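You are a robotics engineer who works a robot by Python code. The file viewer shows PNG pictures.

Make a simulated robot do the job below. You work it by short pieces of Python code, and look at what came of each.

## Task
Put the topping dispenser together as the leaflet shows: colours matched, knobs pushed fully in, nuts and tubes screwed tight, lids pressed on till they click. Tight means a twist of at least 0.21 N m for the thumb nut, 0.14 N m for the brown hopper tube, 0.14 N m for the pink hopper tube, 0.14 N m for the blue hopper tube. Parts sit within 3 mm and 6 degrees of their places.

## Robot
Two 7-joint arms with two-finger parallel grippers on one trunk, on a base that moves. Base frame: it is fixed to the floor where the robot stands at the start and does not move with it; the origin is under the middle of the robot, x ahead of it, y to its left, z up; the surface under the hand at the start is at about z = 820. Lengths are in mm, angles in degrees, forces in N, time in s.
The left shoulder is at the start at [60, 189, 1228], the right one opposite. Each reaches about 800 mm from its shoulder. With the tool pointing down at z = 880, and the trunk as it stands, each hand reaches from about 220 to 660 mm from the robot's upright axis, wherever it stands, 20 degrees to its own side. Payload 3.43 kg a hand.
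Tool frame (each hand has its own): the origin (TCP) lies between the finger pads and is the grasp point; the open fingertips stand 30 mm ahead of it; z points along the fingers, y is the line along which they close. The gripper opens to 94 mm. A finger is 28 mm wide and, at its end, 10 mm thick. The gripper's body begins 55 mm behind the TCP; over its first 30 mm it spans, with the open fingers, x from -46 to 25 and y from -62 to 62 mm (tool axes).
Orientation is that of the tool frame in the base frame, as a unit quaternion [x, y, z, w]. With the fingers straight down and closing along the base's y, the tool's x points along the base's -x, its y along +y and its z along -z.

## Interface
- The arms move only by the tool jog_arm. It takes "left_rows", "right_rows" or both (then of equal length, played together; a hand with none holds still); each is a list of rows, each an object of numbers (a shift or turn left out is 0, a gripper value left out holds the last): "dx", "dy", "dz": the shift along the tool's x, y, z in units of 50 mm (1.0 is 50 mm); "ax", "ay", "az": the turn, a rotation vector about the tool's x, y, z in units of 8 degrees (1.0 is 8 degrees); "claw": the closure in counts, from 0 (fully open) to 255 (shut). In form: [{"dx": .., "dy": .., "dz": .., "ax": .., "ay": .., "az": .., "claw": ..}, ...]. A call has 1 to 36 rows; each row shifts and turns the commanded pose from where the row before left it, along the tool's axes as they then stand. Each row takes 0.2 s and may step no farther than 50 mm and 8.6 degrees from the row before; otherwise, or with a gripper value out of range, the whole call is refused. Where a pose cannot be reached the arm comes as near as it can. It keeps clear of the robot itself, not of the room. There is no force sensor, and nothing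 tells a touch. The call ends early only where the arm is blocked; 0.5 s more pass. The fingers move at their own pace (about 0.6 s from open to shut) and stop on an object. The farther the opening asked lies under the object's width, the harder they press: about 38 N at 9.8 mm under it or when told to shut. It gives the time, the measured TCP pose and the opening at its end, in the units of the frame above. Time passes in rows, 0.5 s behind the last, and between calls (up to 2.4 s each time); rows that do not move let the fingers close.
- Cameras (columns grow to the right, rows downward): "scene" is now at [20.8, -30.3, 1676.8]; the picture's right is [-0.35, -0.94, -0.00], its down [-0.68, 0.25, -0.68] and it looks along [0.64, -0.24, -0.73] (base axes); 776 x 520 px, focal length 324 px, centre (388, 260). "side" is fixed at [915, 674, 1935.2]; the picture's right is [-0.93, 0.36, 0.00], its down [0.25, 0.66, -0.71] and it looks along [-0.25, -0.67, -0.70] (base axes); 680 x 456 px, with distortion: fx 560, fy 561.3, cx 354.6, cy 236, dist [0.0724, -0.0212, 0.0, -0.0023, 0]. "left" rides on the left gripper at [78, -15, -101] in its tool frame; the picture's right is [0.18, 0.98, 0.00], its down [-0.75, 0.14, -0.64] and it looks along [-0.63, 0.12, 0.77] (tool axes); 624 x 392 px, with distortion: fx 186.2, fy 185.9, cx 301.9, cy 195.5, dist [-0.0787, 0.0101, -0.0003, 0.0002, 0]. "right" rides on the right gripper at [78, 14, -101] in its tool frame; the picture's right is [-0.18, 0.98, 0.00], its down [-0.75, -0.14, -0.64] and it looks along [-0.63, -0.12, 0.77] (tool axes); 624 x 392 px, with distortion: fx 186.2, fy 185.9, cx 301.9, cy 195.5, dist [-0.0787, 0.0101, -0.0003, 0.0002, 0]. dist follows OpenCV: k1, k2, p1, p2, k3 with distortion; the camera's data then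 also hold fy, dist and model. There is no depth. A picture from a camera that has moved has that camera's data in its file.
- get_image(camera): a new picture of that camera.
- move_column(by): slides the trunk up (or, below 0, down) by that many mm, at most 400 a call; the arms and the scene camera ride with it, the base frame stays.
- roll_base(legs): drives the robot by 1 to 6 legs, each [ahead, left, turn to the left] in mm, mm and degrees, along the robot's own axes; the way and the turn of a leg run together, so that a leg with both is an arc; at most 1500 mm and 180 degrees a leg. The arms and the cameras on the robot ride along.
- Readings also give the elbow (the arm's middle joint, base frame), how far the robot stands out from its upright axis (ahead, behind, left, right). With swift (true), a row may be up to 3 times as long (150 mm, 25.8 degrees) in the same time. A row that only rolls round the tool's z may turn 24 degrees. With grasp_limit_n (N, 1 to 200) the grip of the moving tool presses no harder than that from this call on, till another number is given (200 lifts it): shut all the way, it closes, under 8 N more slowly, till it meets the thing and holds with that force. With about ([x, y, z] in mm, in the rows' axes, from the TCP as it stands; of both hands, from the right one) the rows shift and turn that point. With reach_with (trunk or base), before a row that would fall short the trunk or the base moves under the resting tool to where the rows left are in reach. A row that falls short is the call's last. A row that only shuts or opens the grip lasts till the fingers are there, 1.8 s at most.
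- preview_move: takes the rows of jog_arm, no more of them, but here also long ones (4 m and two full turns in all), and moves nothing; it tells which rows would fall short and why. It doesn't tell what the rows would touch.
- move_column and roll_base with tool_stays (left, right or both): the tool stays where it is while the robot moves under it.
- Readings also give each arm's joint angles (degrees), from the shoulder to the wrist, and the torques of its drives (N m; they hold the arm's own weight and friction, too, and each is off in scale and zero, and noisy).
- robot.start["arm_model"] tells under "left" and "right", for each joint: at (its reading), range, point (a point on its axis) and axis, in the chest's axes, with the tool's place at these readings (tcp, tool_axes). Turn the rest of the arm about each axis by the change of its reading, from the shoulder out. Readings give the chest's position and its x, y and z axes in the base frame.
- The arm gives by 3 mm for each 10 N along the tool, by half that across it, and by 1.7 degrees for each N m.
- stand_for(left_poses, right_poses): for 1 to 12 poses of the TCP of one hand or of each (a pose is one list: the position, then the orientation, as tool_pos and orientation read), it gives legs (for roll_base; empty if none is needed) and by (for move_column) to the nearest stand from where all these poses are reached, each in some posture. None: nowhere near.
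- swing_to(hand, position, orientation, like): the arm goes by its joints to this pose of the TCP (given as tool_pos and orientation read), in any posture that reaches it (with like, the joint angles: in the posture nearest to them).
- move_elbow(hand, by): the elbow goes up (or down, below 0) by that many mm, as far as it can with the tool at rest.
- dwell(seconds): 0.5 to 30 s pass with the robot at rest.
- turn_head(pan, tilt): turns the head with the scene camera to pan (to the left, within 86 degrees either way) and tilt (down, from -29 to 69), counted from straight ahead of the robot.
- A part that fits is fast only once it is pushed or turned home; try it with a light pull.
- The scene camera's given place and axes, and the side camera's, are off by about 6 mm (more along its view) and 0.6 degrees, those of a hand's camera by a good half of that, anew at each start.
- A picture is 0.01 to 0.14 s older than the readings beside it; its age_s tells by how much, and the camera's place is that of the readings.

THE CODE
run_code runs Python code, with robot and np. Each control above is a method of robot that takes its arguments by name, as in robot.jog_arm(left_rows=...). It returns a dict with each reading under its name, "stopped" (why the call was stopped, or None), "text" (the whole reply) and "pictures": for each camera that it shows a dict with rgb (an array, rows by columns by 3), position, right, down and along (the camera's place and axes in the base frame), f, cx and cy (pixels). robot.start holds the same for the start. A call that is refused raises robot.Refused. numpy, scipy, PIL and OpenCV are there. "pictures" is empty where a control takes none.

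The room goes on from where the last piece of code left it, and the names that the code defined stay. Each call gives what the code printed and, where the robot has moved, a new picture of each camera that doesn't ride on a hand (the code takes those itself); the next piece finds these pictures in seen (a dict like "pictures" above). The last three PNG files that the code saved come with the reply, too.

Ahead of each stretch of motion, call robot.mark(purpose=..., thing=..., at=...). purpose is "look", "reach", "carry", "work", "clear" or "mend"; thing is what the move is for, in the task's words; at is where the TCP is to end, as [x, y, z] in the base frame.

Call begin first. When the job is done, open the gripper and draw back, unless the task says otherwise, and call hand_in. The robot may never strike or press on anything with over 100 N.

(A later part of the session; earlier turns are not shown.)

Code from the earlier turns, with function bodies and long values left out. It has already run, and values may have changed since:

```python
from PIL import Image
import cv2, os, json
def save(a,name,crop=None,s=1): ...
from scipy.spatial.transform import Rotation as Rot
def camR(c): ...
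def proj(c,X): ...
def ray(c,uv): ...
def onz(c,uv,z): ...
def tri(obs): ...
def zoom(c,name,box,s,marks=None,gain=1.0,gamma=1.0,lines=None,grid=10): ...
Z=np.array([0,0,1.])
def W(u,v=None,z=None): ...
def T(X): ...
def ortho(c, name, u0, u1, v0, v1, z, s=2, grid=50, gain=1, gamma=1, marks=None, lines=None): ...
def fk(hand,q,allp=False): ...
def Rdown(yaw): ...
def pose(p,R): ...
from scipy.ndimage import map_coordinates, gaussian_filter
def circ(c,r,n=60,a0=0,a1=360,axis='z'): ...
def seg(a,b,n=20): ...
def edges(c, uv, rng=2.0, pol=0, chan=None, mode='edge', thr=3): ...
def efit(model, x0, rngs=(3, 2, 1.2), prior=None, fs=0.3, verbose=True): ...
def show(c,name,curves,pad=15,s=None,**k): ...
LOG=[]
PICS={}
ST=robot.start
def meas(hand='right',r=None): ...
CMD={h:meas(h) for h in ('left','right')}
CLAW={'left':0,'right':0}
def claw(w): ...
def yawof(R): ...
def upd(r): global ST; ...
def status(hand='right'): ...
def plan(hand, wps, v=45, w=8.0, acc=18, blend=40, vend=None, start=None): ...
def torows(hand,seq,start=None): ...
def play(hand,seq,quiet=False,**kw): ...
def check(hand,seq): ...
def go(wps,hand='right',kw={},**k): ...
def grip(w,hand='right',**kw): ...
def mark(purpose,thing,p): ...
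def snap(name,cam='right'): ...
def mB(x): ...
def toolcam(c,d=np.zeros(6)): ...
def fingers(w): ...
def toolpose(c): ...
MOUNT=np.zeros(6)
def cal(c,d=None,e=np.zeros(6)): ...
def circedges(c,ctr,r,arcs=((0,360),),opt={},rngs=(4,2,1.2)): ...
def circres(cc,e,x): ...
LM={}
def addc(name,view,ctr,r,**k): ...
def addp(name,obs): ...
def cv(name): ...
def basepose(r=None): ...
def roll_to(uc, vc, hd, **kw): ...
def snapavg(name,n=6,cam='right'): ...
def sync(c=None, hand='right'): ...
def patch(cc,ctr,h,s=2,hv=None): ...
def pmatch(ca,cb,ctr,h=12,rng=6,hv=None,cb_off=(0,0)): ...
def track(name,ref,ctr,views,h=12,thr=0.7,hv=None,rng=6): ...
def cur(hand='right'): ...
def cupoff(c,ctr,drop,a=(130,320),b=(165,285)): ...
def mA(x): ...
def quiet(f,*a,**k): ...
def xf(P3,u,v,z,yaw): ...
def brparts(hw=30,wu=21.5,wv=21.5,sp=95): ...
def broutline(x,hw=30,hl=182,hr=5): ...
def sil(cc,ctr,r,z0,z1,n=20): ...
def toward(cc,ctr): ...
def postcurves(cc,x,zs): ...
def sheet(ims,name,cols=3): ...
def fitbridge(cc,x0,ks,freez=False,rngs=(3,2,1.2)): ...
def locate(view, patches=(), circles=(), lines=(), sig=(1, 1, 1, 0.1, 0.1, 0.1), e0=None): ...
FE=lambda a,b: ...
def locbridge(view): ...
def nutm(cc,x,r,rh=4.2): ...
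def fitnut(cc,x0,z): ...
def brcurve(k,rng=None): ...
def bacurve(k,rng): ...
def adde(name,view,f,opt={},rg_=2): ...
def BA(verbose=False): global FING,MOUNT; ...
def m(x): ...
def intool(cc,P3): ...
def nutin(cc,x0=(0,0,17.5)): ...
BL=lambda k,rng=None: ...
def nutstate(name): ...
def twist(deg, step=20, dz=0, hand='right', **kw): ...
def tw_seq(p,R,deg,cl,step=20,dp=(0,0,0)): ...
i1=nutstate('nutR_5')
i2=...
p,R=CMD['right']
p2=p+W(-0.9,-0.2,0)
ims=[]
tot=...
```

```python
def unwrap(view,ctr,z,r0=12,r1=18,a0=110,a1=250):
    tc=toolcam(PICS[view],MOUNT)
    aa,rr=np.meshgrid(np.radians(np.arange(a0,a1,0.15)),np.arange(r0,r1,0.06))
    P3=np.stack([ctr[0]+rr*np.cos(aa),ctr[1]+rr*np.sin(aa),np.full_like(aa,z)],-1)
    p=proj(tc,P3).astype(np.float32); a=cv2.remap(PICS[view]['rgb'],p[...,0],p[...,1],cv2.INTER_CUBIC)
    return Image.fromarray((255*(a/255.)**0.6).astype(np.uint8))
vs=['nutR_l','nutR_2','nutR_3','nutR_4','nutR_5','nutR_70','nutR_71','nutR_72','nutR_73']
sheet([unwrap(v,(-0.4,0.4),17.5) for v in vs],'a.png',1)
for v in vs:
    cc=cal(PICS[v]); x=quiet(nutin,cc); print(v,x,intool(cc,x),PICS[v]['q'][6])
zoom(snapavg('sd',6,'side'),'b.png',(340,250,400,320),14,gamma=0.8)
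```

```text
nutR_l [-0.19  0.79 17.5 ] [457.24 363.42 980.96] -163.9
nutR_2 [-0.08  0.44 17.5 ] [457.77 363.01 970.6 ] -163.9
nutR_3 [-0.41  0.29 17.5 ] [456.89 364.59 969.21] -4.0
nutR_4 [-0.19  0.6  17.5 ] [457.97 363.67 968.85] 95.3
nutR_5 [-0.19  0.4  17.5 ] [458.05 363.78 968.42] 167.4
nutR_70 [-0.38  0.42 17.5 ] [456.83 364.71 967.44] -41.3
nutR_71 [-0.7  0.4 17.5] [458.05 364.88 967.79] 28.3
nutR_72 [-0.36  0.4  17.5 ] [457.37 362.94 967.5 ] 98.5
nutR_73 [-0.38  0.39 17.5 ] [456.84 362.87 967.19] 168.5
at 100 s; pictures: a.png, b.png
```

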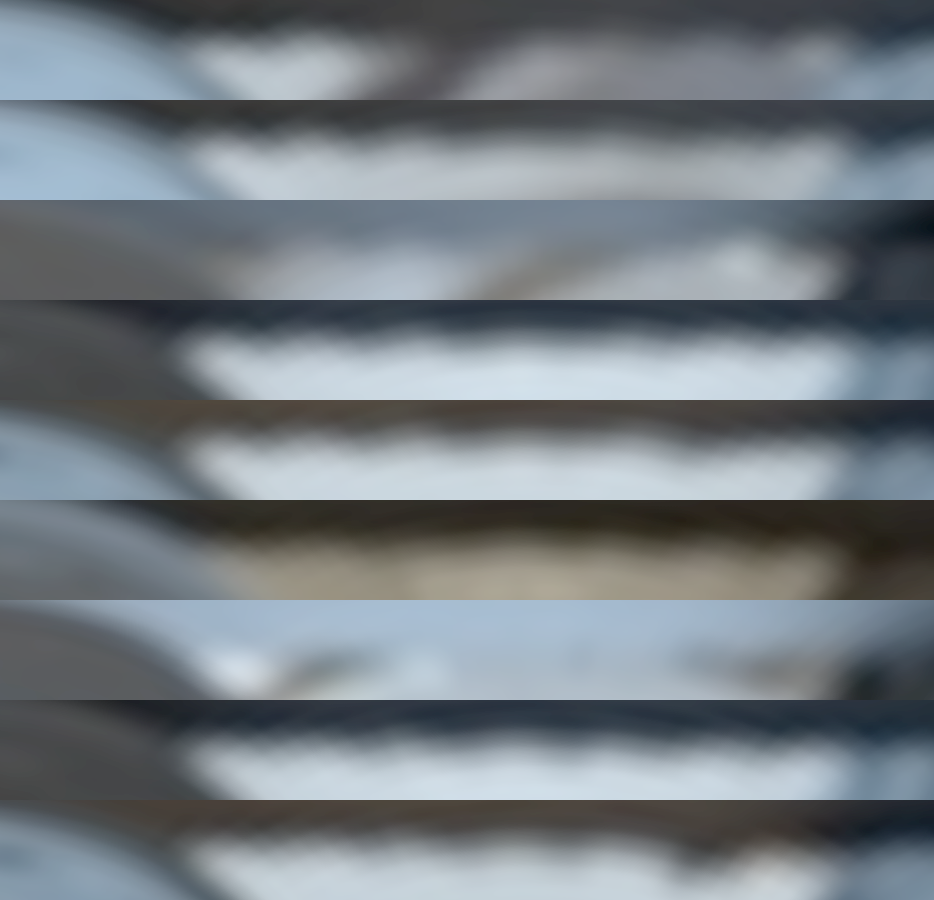

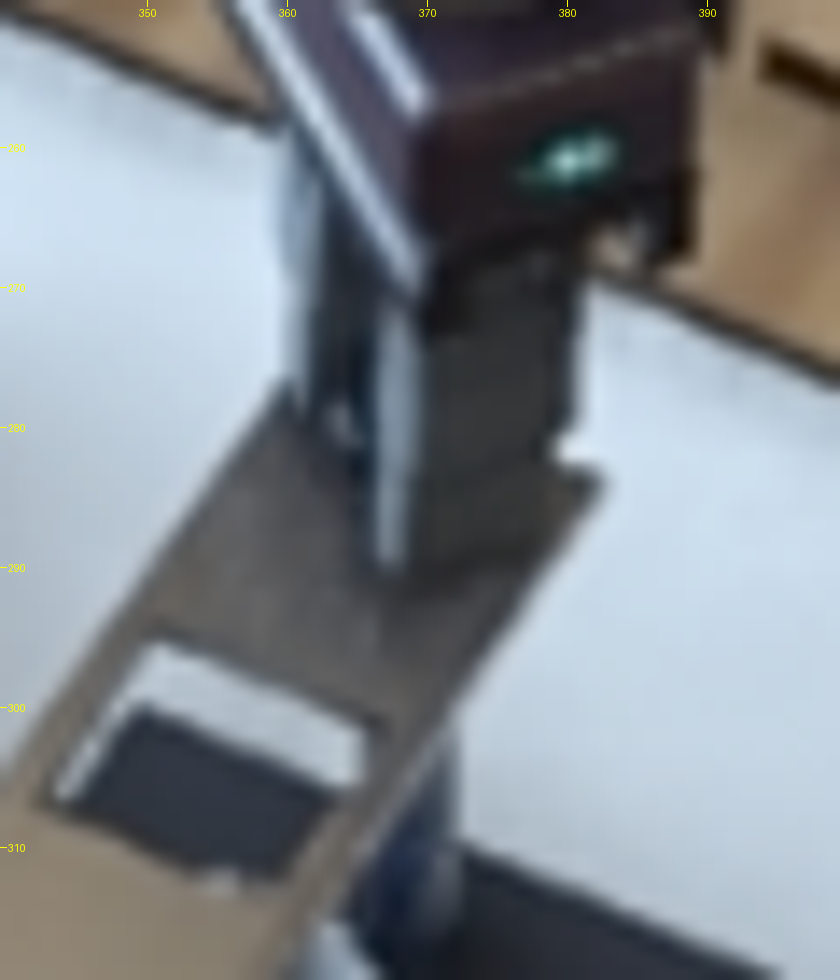

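```python
def regrip(wopen,back=330,dp=(0,0,0),lim=15):
    p,R=CMD['right']; p2=p+W(np.array(dp,float))
    seq=[(p,R,claw(wopen)),(p2,R,claw(wopen))]+tw_seq(p2,R,-back,claw(wopen),23.6)
    seq.append((seq[-1][0],seq[-1][1],255))
    return play('right',seq,grasp_limit_n=lim)
regrip(42,dp=(0.2,0,0.8))
ims=[]; tot=0
for k,dg in enumerate((90,80,80,80)):
    twist(dg,dz=-dg/360*1.25); tot+=dg
    ims.append(nutstate('nutR_8%d'%k))
    if abs(ST['right_joint torques'][6]-0.08)>0.14: break
print(tot); sheet([unwrap('nutR_8%d'%j,(-0.4,0.4),17.5) for j in range(k+1)],'a.png',1)
```

```text
t 104.3 right tcp [458.28 363.49 984.  ] yaw -159.03 err [ 3.08 -0.27 -1.07] roterr [ 0.    0.   -0.03] w 29.3 stop None
   q [22.9, 17.6, 40.2, 102.8, 0.2, 19.4, -161.9] tau [-0.37, -10.22, -7.83, -3.05, -0.01, -0.21, 0.02]
t 105.8 right tcp [458.21 363.42 983.7 ] yaw 110.79 err [ 3.01 -0.34 -1.06] roterr [ 0.09 -0.13 -0.21] w 29.3 stop None
   q [22.9, 17.7, 40.1, 102.9, 0.1, 19.2, -71.6] tau [0.39, -10.13, -7.72, -2.85, -0.24, -0.03, 0.12]
tool [457.76 363.52 983.79]
t 106.9 right tcp [456.43 363.64 983.8 ] yaw 31.15 err [ 1.22 -0.12 -0.68] roterr [-0.07  0.09  0.15] w 29.3 stop None
   q [22.7, 17.7, 40.1, 102.9, -0.2, 19.3, 8.6] tau [-0.32, -9.98, -7.0, -1.92, -0.01, 0.32, 0.04]
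tool [456.46 364.09 983.84]
t 108.1 right tcp [456.43 363.64 983.6 ] yaw -49.09 err [ 1.22 -0.12 -0.6 ] roterr [ 0.11  0.23 -0.09] w 29.3 stop None
   q [23.0, 17.8, 40.0, 102.9, 0.4, 19.3, 87.9] tau [0.66, -9.99, -6.83, -1.75, -0.12, 0.52, 0.06]
tool [456.8  364.28 982.74]
t 109.3 right tcp [456.57 363.65 983.3 ] yaw -129.18 err [ 1.36 -0.11 -0.63] roterr [ 0.23  0.1  -0.18] w 29.3 stop None
   q [23.1, 18.1, 39.7, 103.1, 0.7, 18.9, 167.7] tau [0.4, -8.97, -6.71, -2.15, -0.27, 0.17, 0.11]
tool [456.97 363.65 983.21]
330
at 109 s; pictures: scene, side, a.png
```

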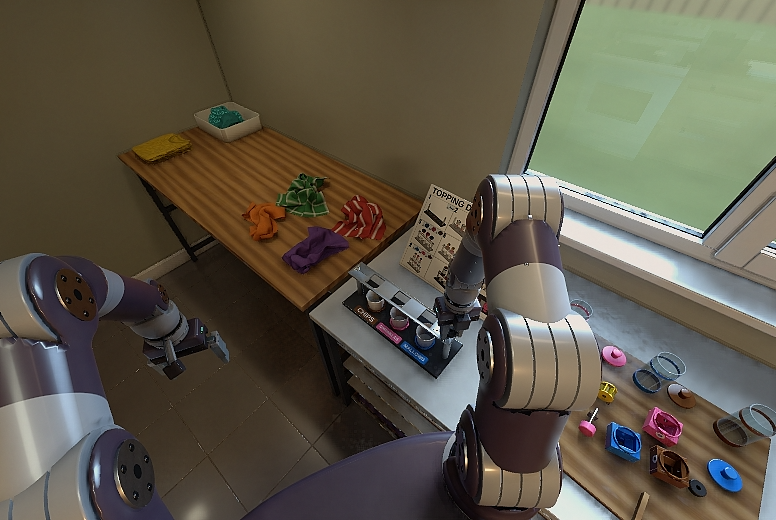

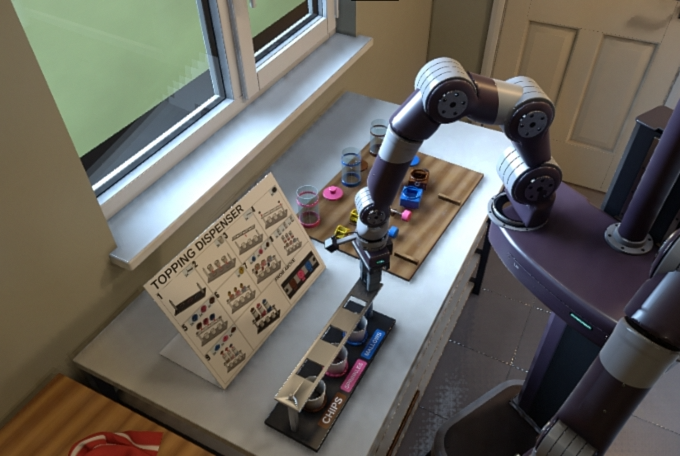

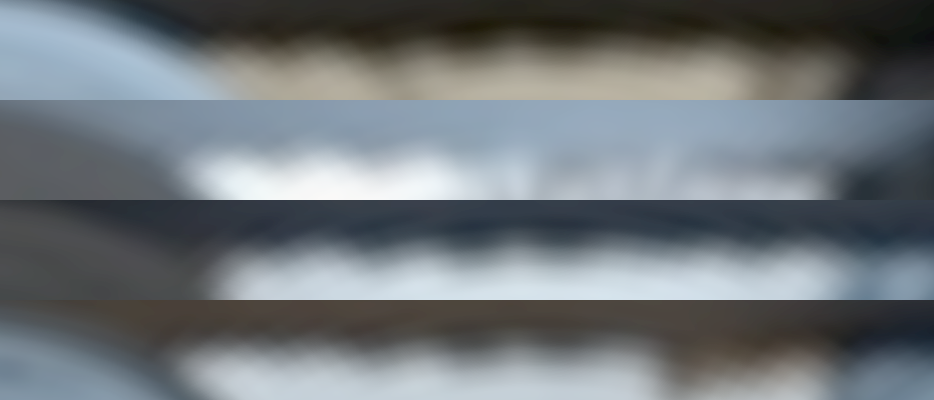

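```python
def nutin3(cc,x0=(-0.3,0.4,17.5)):
    def m(x): return [(cc,intool(cc,circ(x,14.9,20,140,220)),{}),(cc,intool(cc,circ((x[0],x[1],x[2]+8),14.9,20,-40,40)),{})]
    x,E=efit(m,x0,rngs=(2,1.2),prior=[3,1,3]); return x
for v in ('nutR_5','nutR_73','nutR_83'):
    cc=locate(v,lines=[BL('w0R'),BL('w0B'),BL('w1R'),BL('eF',(-140,-60)),BL('eR',(10,27)),(bacurve('R',(25,60))(LM['base']),{})],sig=(.6,.6,.6,.07,.07,.07))
    x=quiet(nutin,cc); print('   nut',x,intool(cc,x))
sheet([zoom(PICS[v],None,(150,30,380,210),2.8,gamma=0.7,grid=20,lines=[proj(cv(v),W(BL(*k)[0])) for k in (('w0R',),('w0B',),('w1R',),('eF',(-140,-60)),('eR',(10,27)))]) for v in ('nutR_5','nutR_73','nutR_83')],'a.png',2)
sheet([zoom(PICS[v],None,(272,150,324,200),8,gamma=0.6) for v in ('nutR_5','nutR_73','nutR_83','nutR_80','nutR_81','nutR_82')],'b.png',3)
```

```text
locate nutR_5 [-1.1   0.23  1.01  0.07 -0.01 -0.  ] cost 37.9/79 tool [456.85 364.36 986.93] yaw -129.26
   nut [-0.19  0.4  17.5 ] [456.95 364.03 969.43]
locate nutR_73 [-0.29  0.62  0.32  0.11 -0.01 -0.02] cost 32.2/80 tool [456.49 364.06 985.01] yaw -129.01
   nut [-0.38  0.39 17.5 ] [456.55 363.53 967.51]
locate nutR_83 [-0.43  0.7   0.24  0.01 -0.01 -0.02] cost 42.4/80 tool [456.54 364.34 983.45] yaw -129.27
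   nut [-0.94  0.14 17.5 ] [456.05 363.6  965.94]
at 109 s; pictures: a.png, b.png
```

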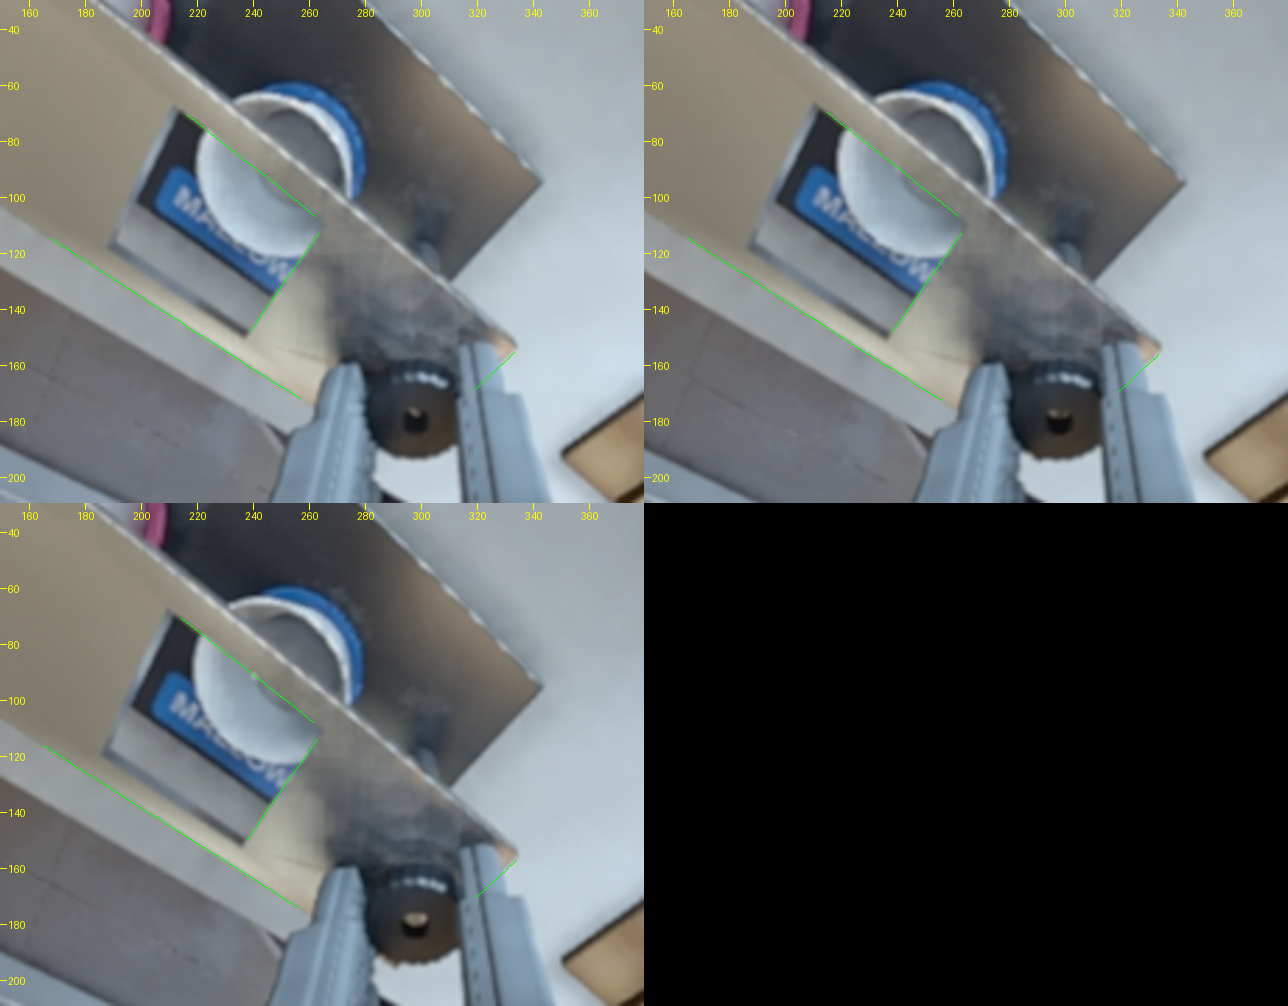

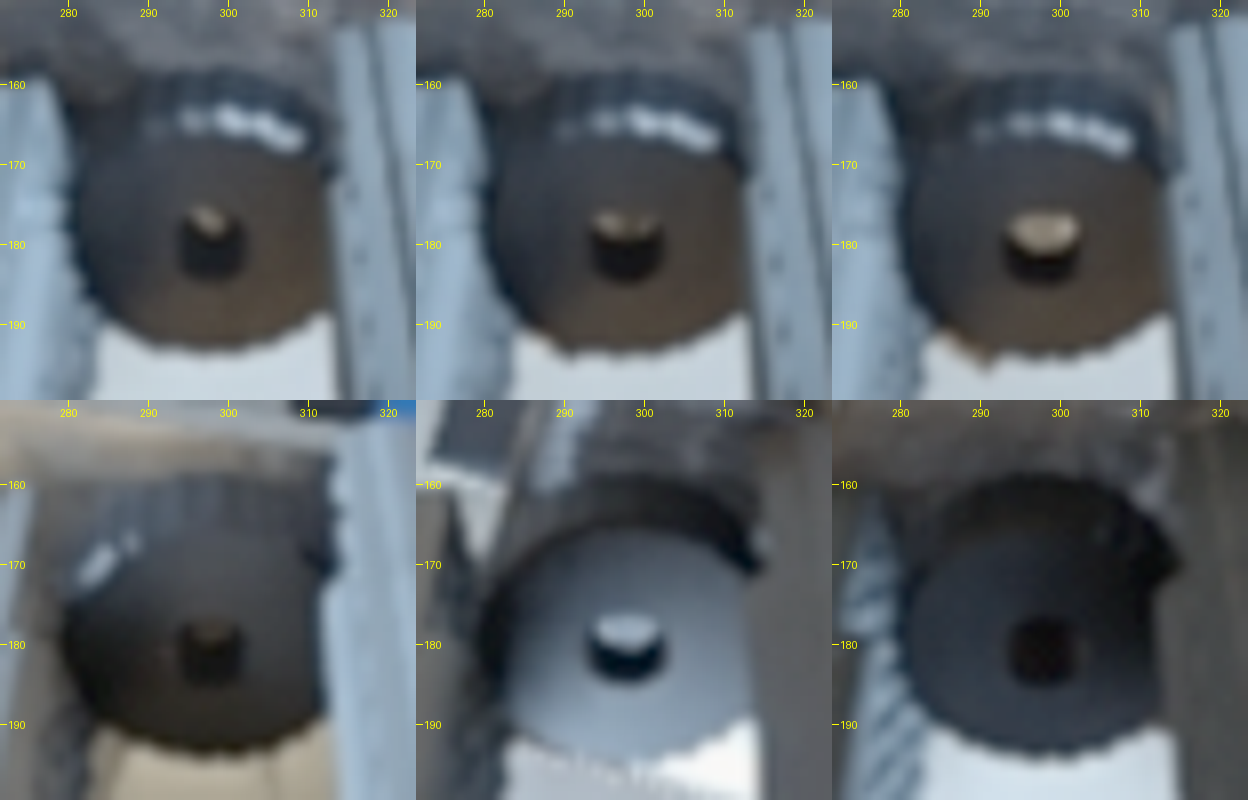

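```python
regrip(42,dp=(-0.2,0,1.3))
ims=[]; tot=0
for k,dg in enumerate((60,70,70,70,60)):
    twist(dg,dz=-dg/360*1.25); tot+=dg
    ims.append(nutstate('nutR_9%d'%k))
    if abs(ST['right_joint torques'][6]-0.08)>0.14: break
print(tot); sheet([unwrap('nutR_9%d'%j,(-0.4,0.4),18) for j in range(k+1)],'a.png',1); sheet(ims,'b.png')
```

```text
t 114.3 right tcp [456.44 363.5  983.7 ] yaw -158.92 err [ 1.43 -0.26 -1.53] roterr [0.09 0.07 0.08] w 27.9 stop None
   q [22.9, 16.2, 42.6, 101.1, 0.2, 20.0, -162.0] tau [-0.48, -9.63, -8.16, -3.26, 0.01, -0.01, 0.06]
t 115.3 right tcp [456.43 363.64 983.4 ] yaw 141.04 err [ 1.42 -0.12 -1.62] roterr [ 0.01 -0.11  0.04] w 27.9 stop None
   q [22.8, 16.3, 42.4, 101.3, 0.0, 19.9, -101.6] tau [-0.51, -9.72, -8.21, -3.41, -0.08, -0.03, 0.09]
tool [456.11 363.43 982.86]
t 116.6 right tcp [456.02 363.33 981.9 ] yaw 70.89 err [ 1.02 -0.43 -2.87] roterr [-0.1   0.06 -0.11] w 27.9 stop None
   q [22.7, 16.5, 42.3, 101.3, -0.3, 19.9, -31.2] tau [-0.33, -10.02, -7.05, -1.98, 0.11, 0.23, 0.02]
tool [457.09 363.91 982.43]
t 117.8 right tcp [456.11 363.12 981.7 ] yaw 0.84 err [ 1.11 -0.64 -2.83] roterr [-0.15  0.06 -0.16] w 27.9 stop None
   q [22.9, 16.5, 42.2, 101.4, 0.0, 19.9, 38.5] tau [-0.34, -8.95, -7.03, -1.9, -0.15, 0.62, 0.07]
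tool [456.85 363.88 982.01]
t 119.0 right tcp [456.05 362.91 981.4 ] yaw -69.41 err [ 1.05 -0.85 -2.89] roterr [ 0.02  0.11 -0.41] w 27.9 stop None
   q [22.9, 16.7, 42.0, 101.6, 0.3, 19.7, 108.4] tau [-0.22, -9.07, -7.1, -1.82, 0.07, 0.59, 0.09]
tool [457.04 363.19 981.71]
t 120.1 right tcp [455.78 364.73 981.5 ] yaw -129.30 err [ 0.78  0.97 -2.58] roterr [ 0.32  0.03 -0.3 ] w 27.9 stop None
   q [22.9, 16.8, 41.7, 101.9, 0.5, 19.4, 168.1] tau [-0.22, -9.42, -6.72, -1.64, -0.07, 0.49, 0.1]
tool [456.76 363.16 981.93]
330
at 120 s; pictures: scene, side, a.png, b.png
```

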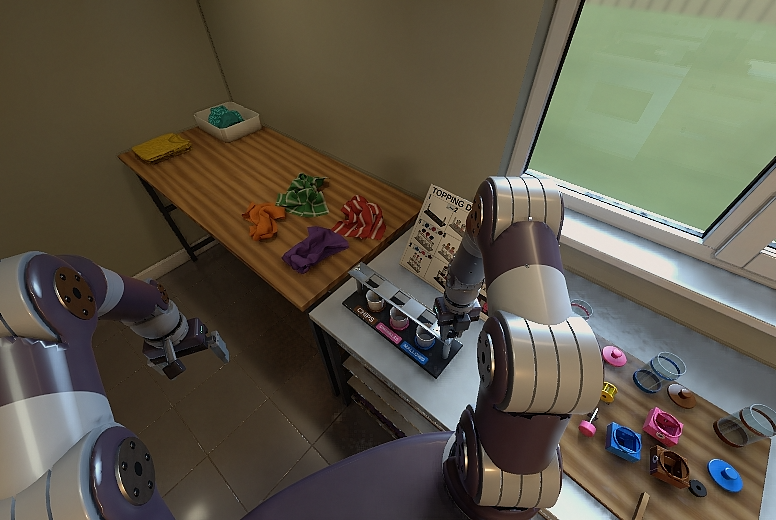

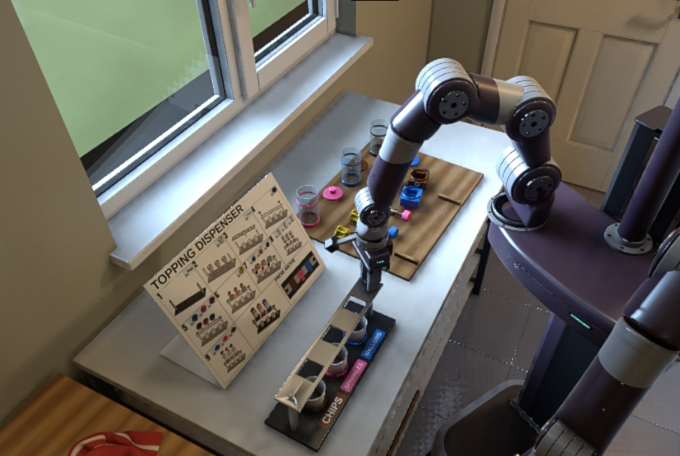

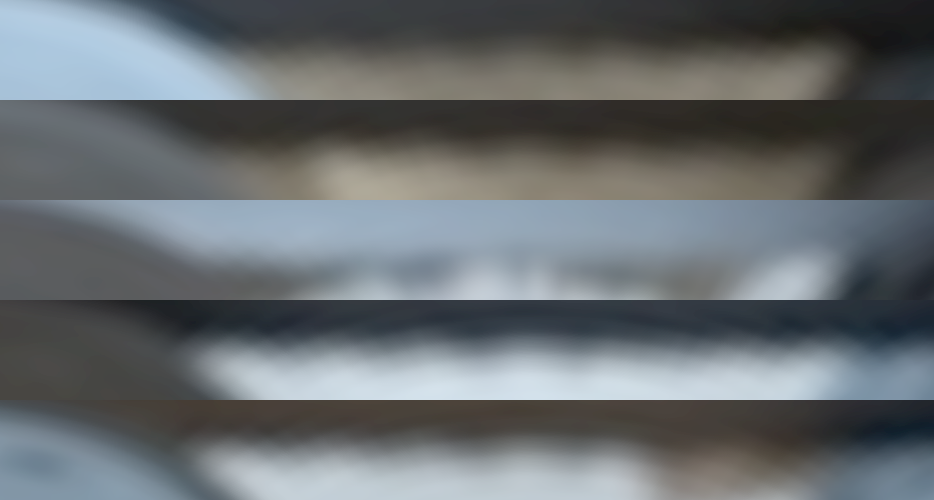

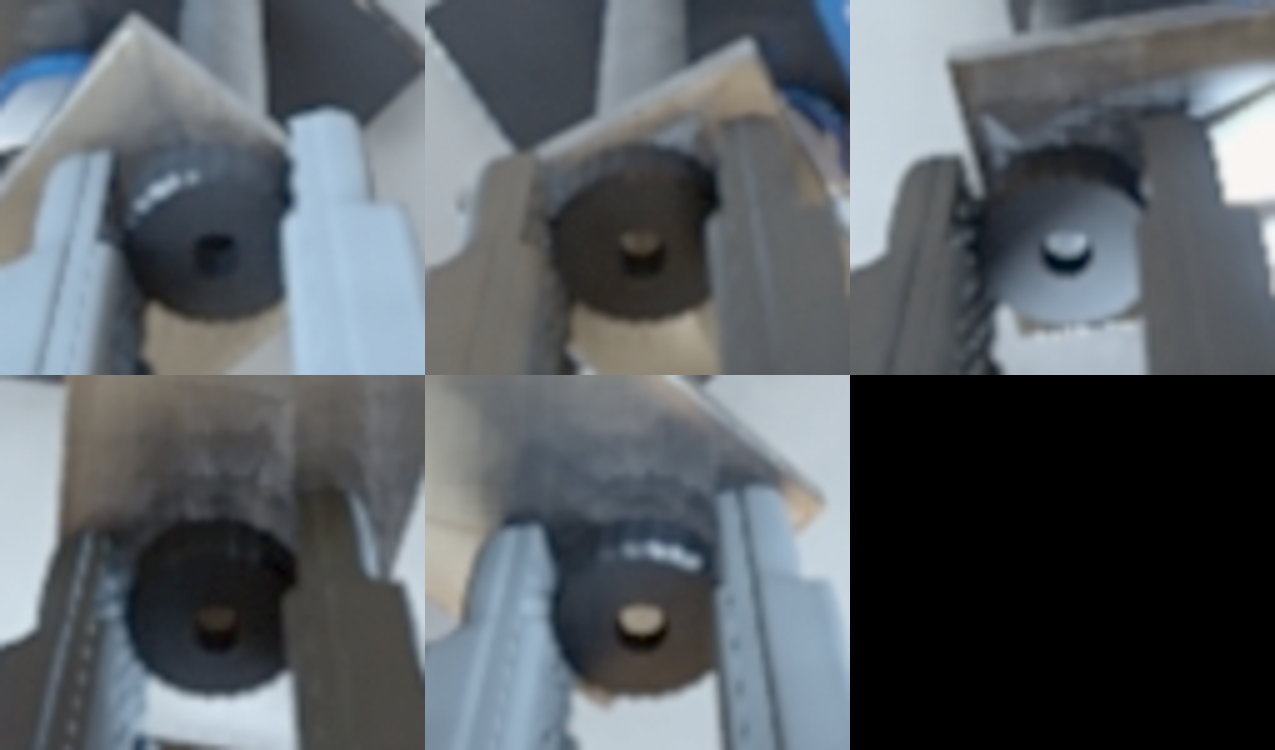

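```python
def knurl(view,N=None,z=17.5,a0=142,a1=212):
    cc=cal(PICS[view]); x=quiet(nutin,cc,(-0.3,0.4,z))
    tc=toolcam(PICS[view],MOUNT); an=np.arange(a0,a1,0.5); aa,rr=np.meshgrid(np.radians(an),np.arange(13.6,16.2,0.1))
    P3=np.stack([x[0]+rr*np.cos(aa),x[1]+rr*np.sin(aa),np.full_like(aa,z)],-1)
    p=proj(tc,P3).astype(np.float32); g=cv2.remap(PICS[view]['rgb'].astype(np.float32).mean(2),p[...,0],p[...,1],cv2.INTER_CUBIC).mean(0)
    g=(g-gaussian_filter(g,14))*np.hanning(len(g))
    if N is None: return [(n,round(abs((g*np.exp(-1j*n*np.radians(an-180))).sum()))) for n in range(20,42,2)]
    zc=(g*np.exp(-1j*N*np.radians(an-180))).sum(); return round(float(np.degrees(np.angle(zc))/N),1),round(abs(zc))
print(knurl('nutR_93')); print(knurl('nutR_82'))
for v in ['nutR_2','nutR_3','nutR_4','nutR_5','nutR_70','nutR_71','nutR_72','nutR_73','nutR_80','nutR_81','nutR_82','nutR_83','nutR_90','nutR_91','nutR_92','nutR_93','nutR_94']: print(v,knurl(v,30))
for v in ('nutR_94',):
    cc=locate(v,lines=[BL('w0R'),BL('w0B'),BL('w1R'),BL('eF',(-140,-60)),BL('eR',(10,27)),(bacurve('R',(25,60))(LM['base']),{})],sig=(.6,.6,.6,.07,.07,.07))
    x=quiet(nutin,cc); print('   nut',x,intool(cc,x))
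print([ (l['time'],l['chest position'][2],l['trunk travel left (down, up)'][1]) for l in LOG[-22:]])
sheet([zoom(PICS[v],None,(272,150,324,200),8,gamma=0.6) for v in ('nutR_73','nutR_83','nutR_94','nutR_71','nutR_81','nutR_92')],'b.png',3)
```

```text
[(20, 189), (22, 254), (24, 291), (26, 284), (28, 234), (30, 160), (32, 87), (34, 33), (36, 6), (38, 4), (40, 6)]
[(20, 317), (22, 409), (24, 440), (26, 402), (28, 311), (30, 201), (32, 103), (34, 36), (36, 10), (38, 13), (40, 12)]
nutR_2 (-3.9, 115)
nutR_3 (-3.3, 42)
nutR_4 (-5.8, 105)
nutR_5 (-5.3, 98)
nutR_70 (6.0, 53)
nutR_71 (-5.3, 38)
nutR_72 (-4.9, 99)
nutR_73 (-5.0, 103)
nutR_80 (-6.0, 148)
nutR_81 (-5.7, 166)
nutR_82 (-5.3, 201)
nutR_83 (-5.0, 158)
nutR_90 (5.4, 30)
nutR_91 (5.9, 67)
nutR_92 (-0.9, 119)
nutR_93 (5.6, 160)
nutR_94 (4.7, 121)
locate nutR_94 [-0.29  0.9   0.76 -0.02 -0.01 -0.07] cost 39.2/81 tool [456.46 364.06 982.69] yaw -129.39
   nut [-0.36  0.43 17.5 ] [456.57 363.58 965.18]
[(83.6, 1225.9, 189.0), (84.4, 1226.3, 189.0), (86.6, 1226.2, 189.0), (88.0, 1226.1, 189.0), (89.2, 1226.1, 189.0), (93.1, 1226.9, 189.0), (94.3, 1226.9, 189.0), (95.9, 1227.0, 189.0), (97.2, 1227.0, 189.0), (98.4, 1227.0, 189.0), (99.5, 1227.0, 189.0), (104.3, 1226.9, 189.0), (105.8, 1225.7, 189.0), (106.9, 1226.2, 189.0), (108.1, 1226.1, 189.0), (109.3, 1225.9, 189.0), (114.3, 1226.3, 189.0), (115.3, 1226.3, 189.0), (116.6, 1226.3, 189.0), (117.8, 1225.3, 189.0), (119.0, 1225.3, 189.0), (120.1, 1225.3, 189.0)]
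at 120 s; pictures: b.png
```

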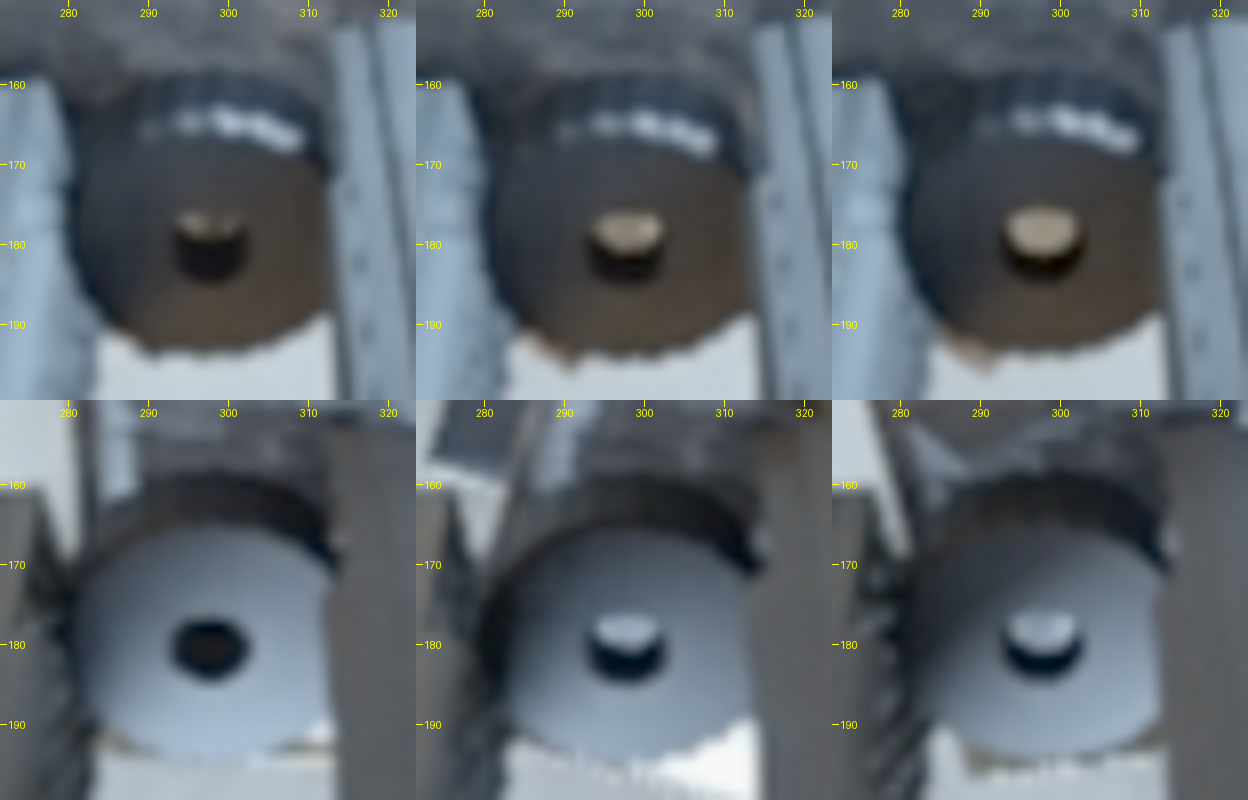

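```python
regrip(42,dp=(0.1,0,1.5))
ims=[]; tot=0
for k,dg in enumerate((50,50,50,50,65,65)):
    twist(dg,dz=-dg/360*1.25); tot+=dg
    ims.append(nutstate('nutR_a%d'%k)); print('knurl',knurl('nutR_a%d'%k,24,19.5))
    if abs(ST['right_joint torques'][6]-0.08)>0.14: break
print(tot); sheet(ims,'b.png')
```

```text
t 124.9 right tcp [456.68 364.08 983.8 ] yaw -159.03 err [ 1.57  0.33 -1.78] roterr [-0.23  0.12 -0.03] w 28.5 stop None
   q [22.8, 17.1, 41.2, 101.9, 0.0, 20.1, -161.6] tau [-0.84, -9.51, -7.29, -2.66, -0.05, -0.06, 0.05]
t 126.0 right tcp [456.79 364.52 983.6 ] yaw 150.46 err [ 1.69  0.76 -1.81] roterr [-0.06  0.34 -0.54] w 28.5 stop None
   q [23.0, 17.2, 41.0, 102.0, 0.8, 20.0, -112.1] tau [0.59, -10.17, -7.73, -2.73, -0.16, -0.01, 0.09]
tool [456.76 364.29 983.17]
knurl (7.0, 127)
t 126.9 right tcp [457.09 365.32 983.3 ] yaw 100.79 err [ 1.98  1.56 -1.93] roterr [ 0.31  0.27 -0.2 ] w 28.5 stop None
   q [23.1, 17.4, 40.7, 102.3, 1.2, 19.5, -62.9] tau [0.5, -8.83, -7.27, -2.77, -0.15, 0.11, 0.01]
tool [456.7  364.83 983.3 ]
knurl (4.8, 163)
t 128.1 right tcp [456.35 364.63 982.8 ] yaw 51.39 err [ 1.25  0.87 -2.26] roterr [ 0.18 -0.15  0.39] w 27.8 stop None
   q [22.9, 17.5, 40.4, 102.8, 0.1, 19.1, -12.2] tau [-0.11, -9.03, -6.93, -2.43, 0.1, -0.03, 0.35]
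tool [457.26 364.55 982.74]
knurl (7.1, 24)
150
at 128 s; pictures: scene, side, b.png
```

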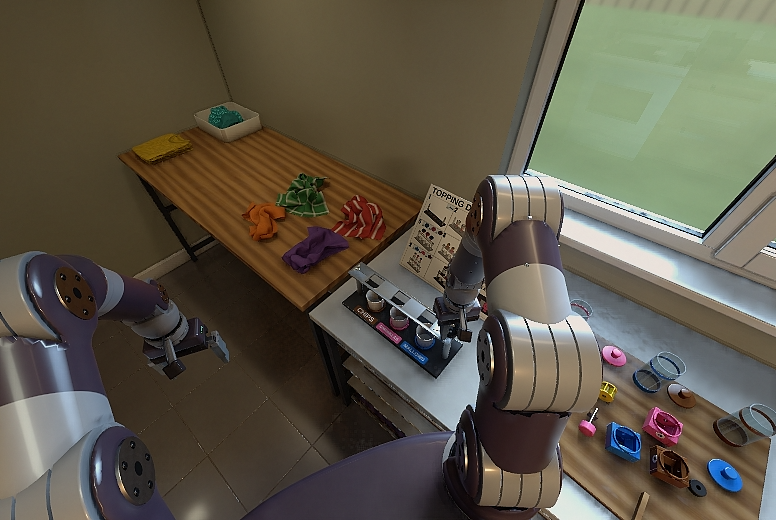

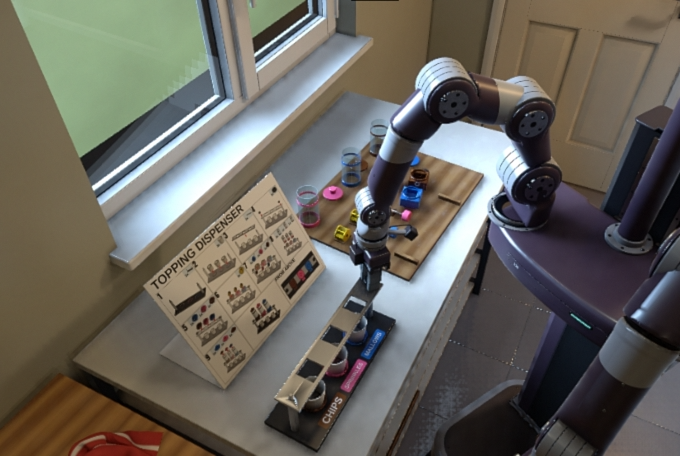

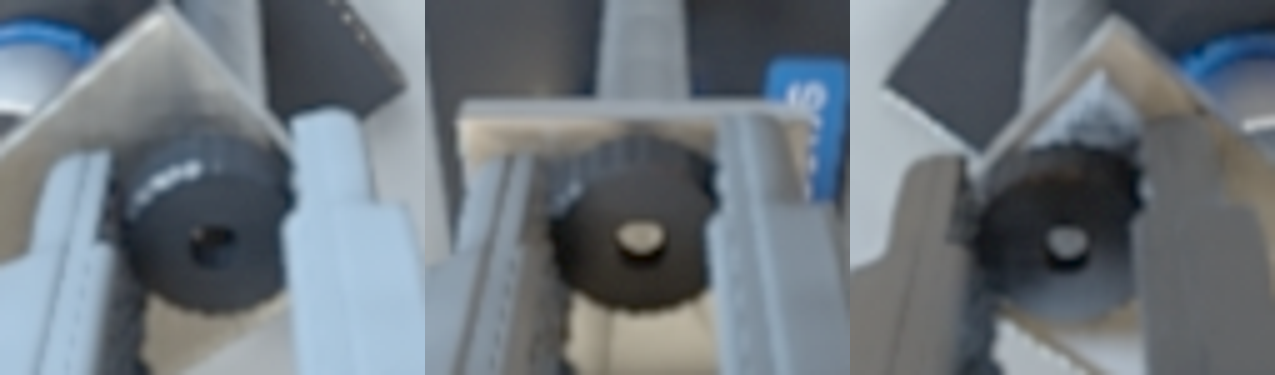

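```python
p,R=CMD['right']
play('right',[(p,R,255)]+tw_seq(p,R,18,255,6),grasp_limit_n=22)
i1=nutstate('nutR_b'); i1.save('a.png')
```

```text
t 129.5 right tcp [456.49 364.78 982.6 ] yaw 33.23 err [ 1.38  1.02 -2.46] roterr [0.1  0.24 0.23] w 28.7 stop None
   q [23.0, 17.7, 40.3, 102.7, 0.6, 19.4, 5.4] tau [-0.25, -9.58, -7.85, -3.15, 0.33, 0.0, 0.3]
tool [456.97 364.82 982.81]
at 130 s; pictures: scene, side, a.png
```

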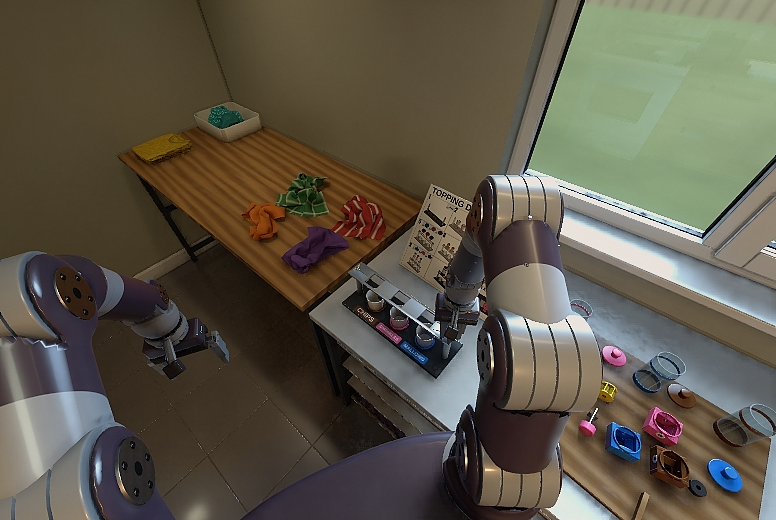

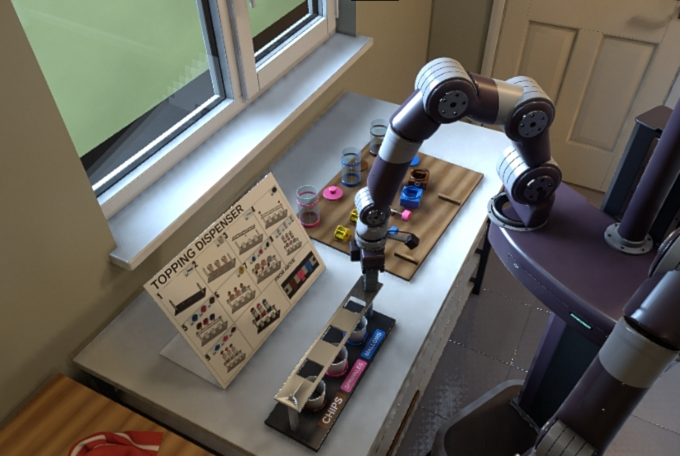

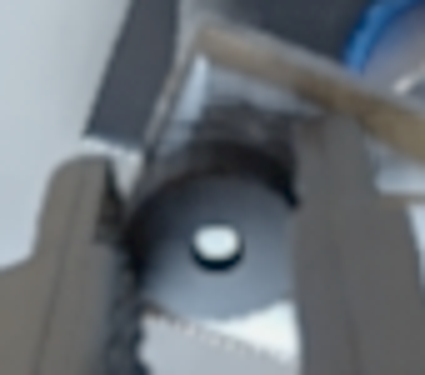

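```python
print(knurl('nutR_b',24,18.5))
p,R=CMD['right']
play('right',[(p,R,255)]+tw_seq(p,R,8,255,4),grasp_limit_n=32)
i1=nutstate('nutR_c'); print(knurl('nutR_c',24,18.5))
sheet([unwrap(v,(-0.4,0.4),18.5) for v in ('nutR_a1','nutR_a2','nutR_b','nutR_c')],'a.png',1)
```

```text
(-2.7, 201)
t 130.5 right tcp [456.68 365.01 982.5 ] yaw 25.67 err [ 1.58  1.25 -2.56] roterr [0.   0.   0.67] w 29.1 stop None
   q [22.9, 17.8, 40.2, 102.6, 0.1, 19.5, 13.5] tau [-0.28, -9.15, -7.1, -2.57, 0.46, -0.03, 0.44]
tool [457.66 364.88 982.15]
(1.8, 159)
at 130 s; pictures: scene, side, a.png
```

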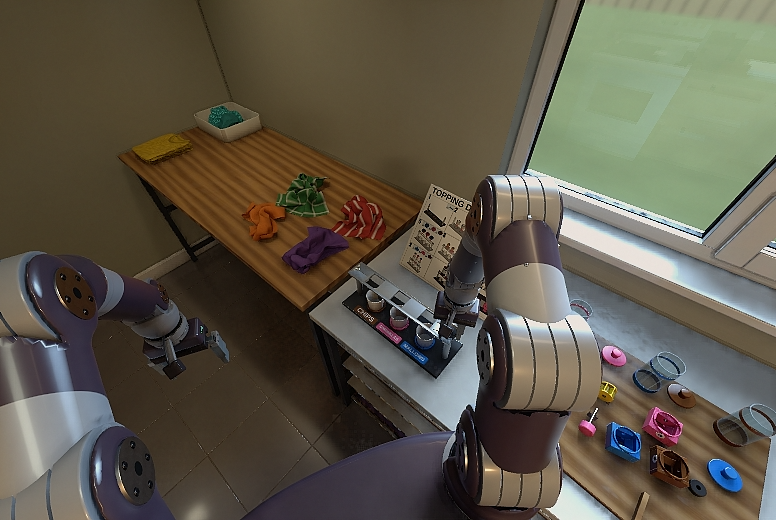

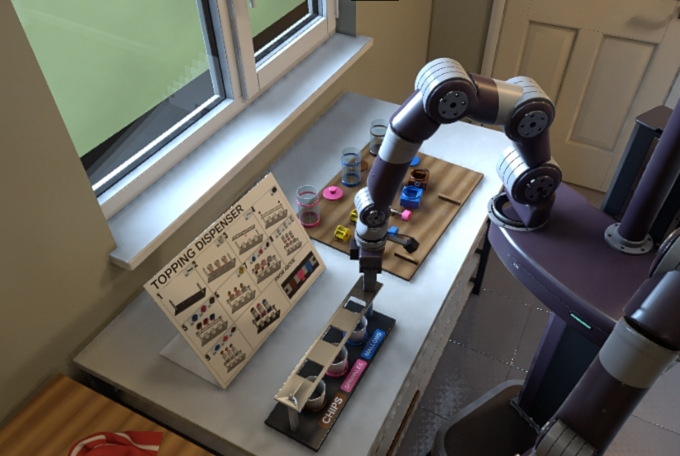

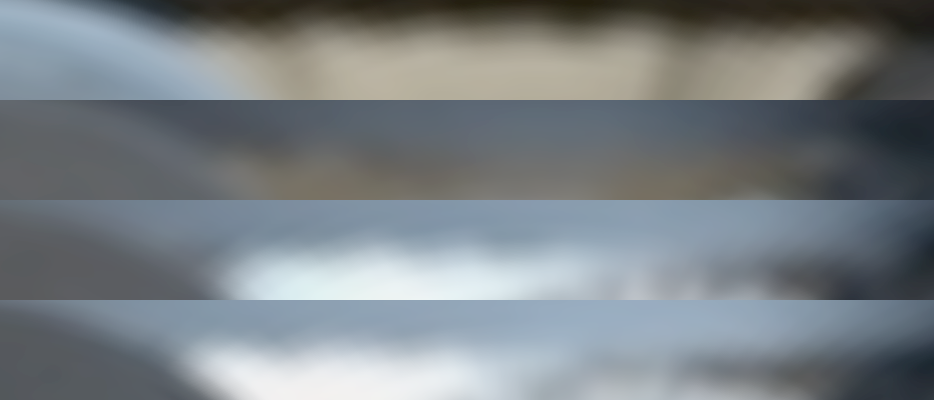

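```python
cB=cv('cupB_h'); cr0=cv('r0'); cb=cv('bridge_h')
for nm,obs in {'brown c1':[(cB,(395,150.5)),(cr0,(285,93.5))],'brown c2':[(cB,(399.5,192.5)),(cr0,(272.8,121.5))],'brown c3':[(cB,(455,131.5)),(cr0,(313.3,106.5))],
   'blue c1':[(cB,(489,124)),(cr0,(328,117.5))],'blue c2':[(cB,(479.5,171.5)),(cr0,(313.7,143))],'blue c3':[(cB,(554,103.5)),(cr0,(354,131.5))],
   'pink c1':[(cB,(415,201.5)),(cr0,(277,136))],'pink c2':[(cB,(460,196.5)),(cr0,(299,154))]}.items():
    X,e=tri(obs); print(nm,T(X),e)
mark('clear','thumb nut',(457,364,1025))
p0=cur()
play('right',[(CMD['right'][0],CMD['right'][1],claw(46))]*2,quiet=True)
mark('reach','thumb nut',(553.8,-209.5,865))
seq=plan('right',[(p0+[0,0,45],),((480,200,1020),50),((545,-190,965),100),((550.5,-209.5,925),100)],blend=[20,80,30])
print(len(seq),check('right',seq))
play('right',seq)
c=snapavg('nut1_h',6); save(c,'a.png',None,2)
cc=cal(c); x1=fitnut(cc,(553.8,-209.5),846.8); p=T(cc['tool'][0]); print(p)
show(cc,'b.png',[circ(np.r_[x1,846.8],14.9)],pad=50,gamma=0.7)
```

```text
brown c1 [ 532.34 -177.83  864.63] [0.29, 0.16]
brown c2 [ 582.57 -168.73  872.76] [0.14, 0.08]
brown c3 [ 516.55 -128.01  874.  ] [1.26, 0.59]
blue c1 [514.47 -95.07 872.53] [1.45, 0.64]
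blue c2 [567.14 -84.1  874.85] [0.62, 0.3]
blue c3 [502.67 -39.84 872.97] [1.24, 0.43]
pink c1 [ 600.45 -147.42  873.12] [0.08, 0.05]
pink c2 [604.36 -90.92 872.2 ] [0.48, 0.26]
17 every row is in reach
t 135.6 right tcp [ 550.82 -208.57  920.9 ] yaw 100.03 err [ 0.32  0.93 -4.1 ] roterr [ 0.47 -0.01  0.03] w 45.9 stop None
   q [109.0, 57.9, 21.7, 58.4, 0.4, 42.3, -147.2] tau [-0.4, -16.33, -9.59, -4.42, -0.07, -0.14, 0.07]
fit [ 553.1  -208.84] n 40 rms 0.31 med 0.20
[ 550.77 -208.96  921.29]
at 136 s; pictures: scene, side, a.png, b.png
```

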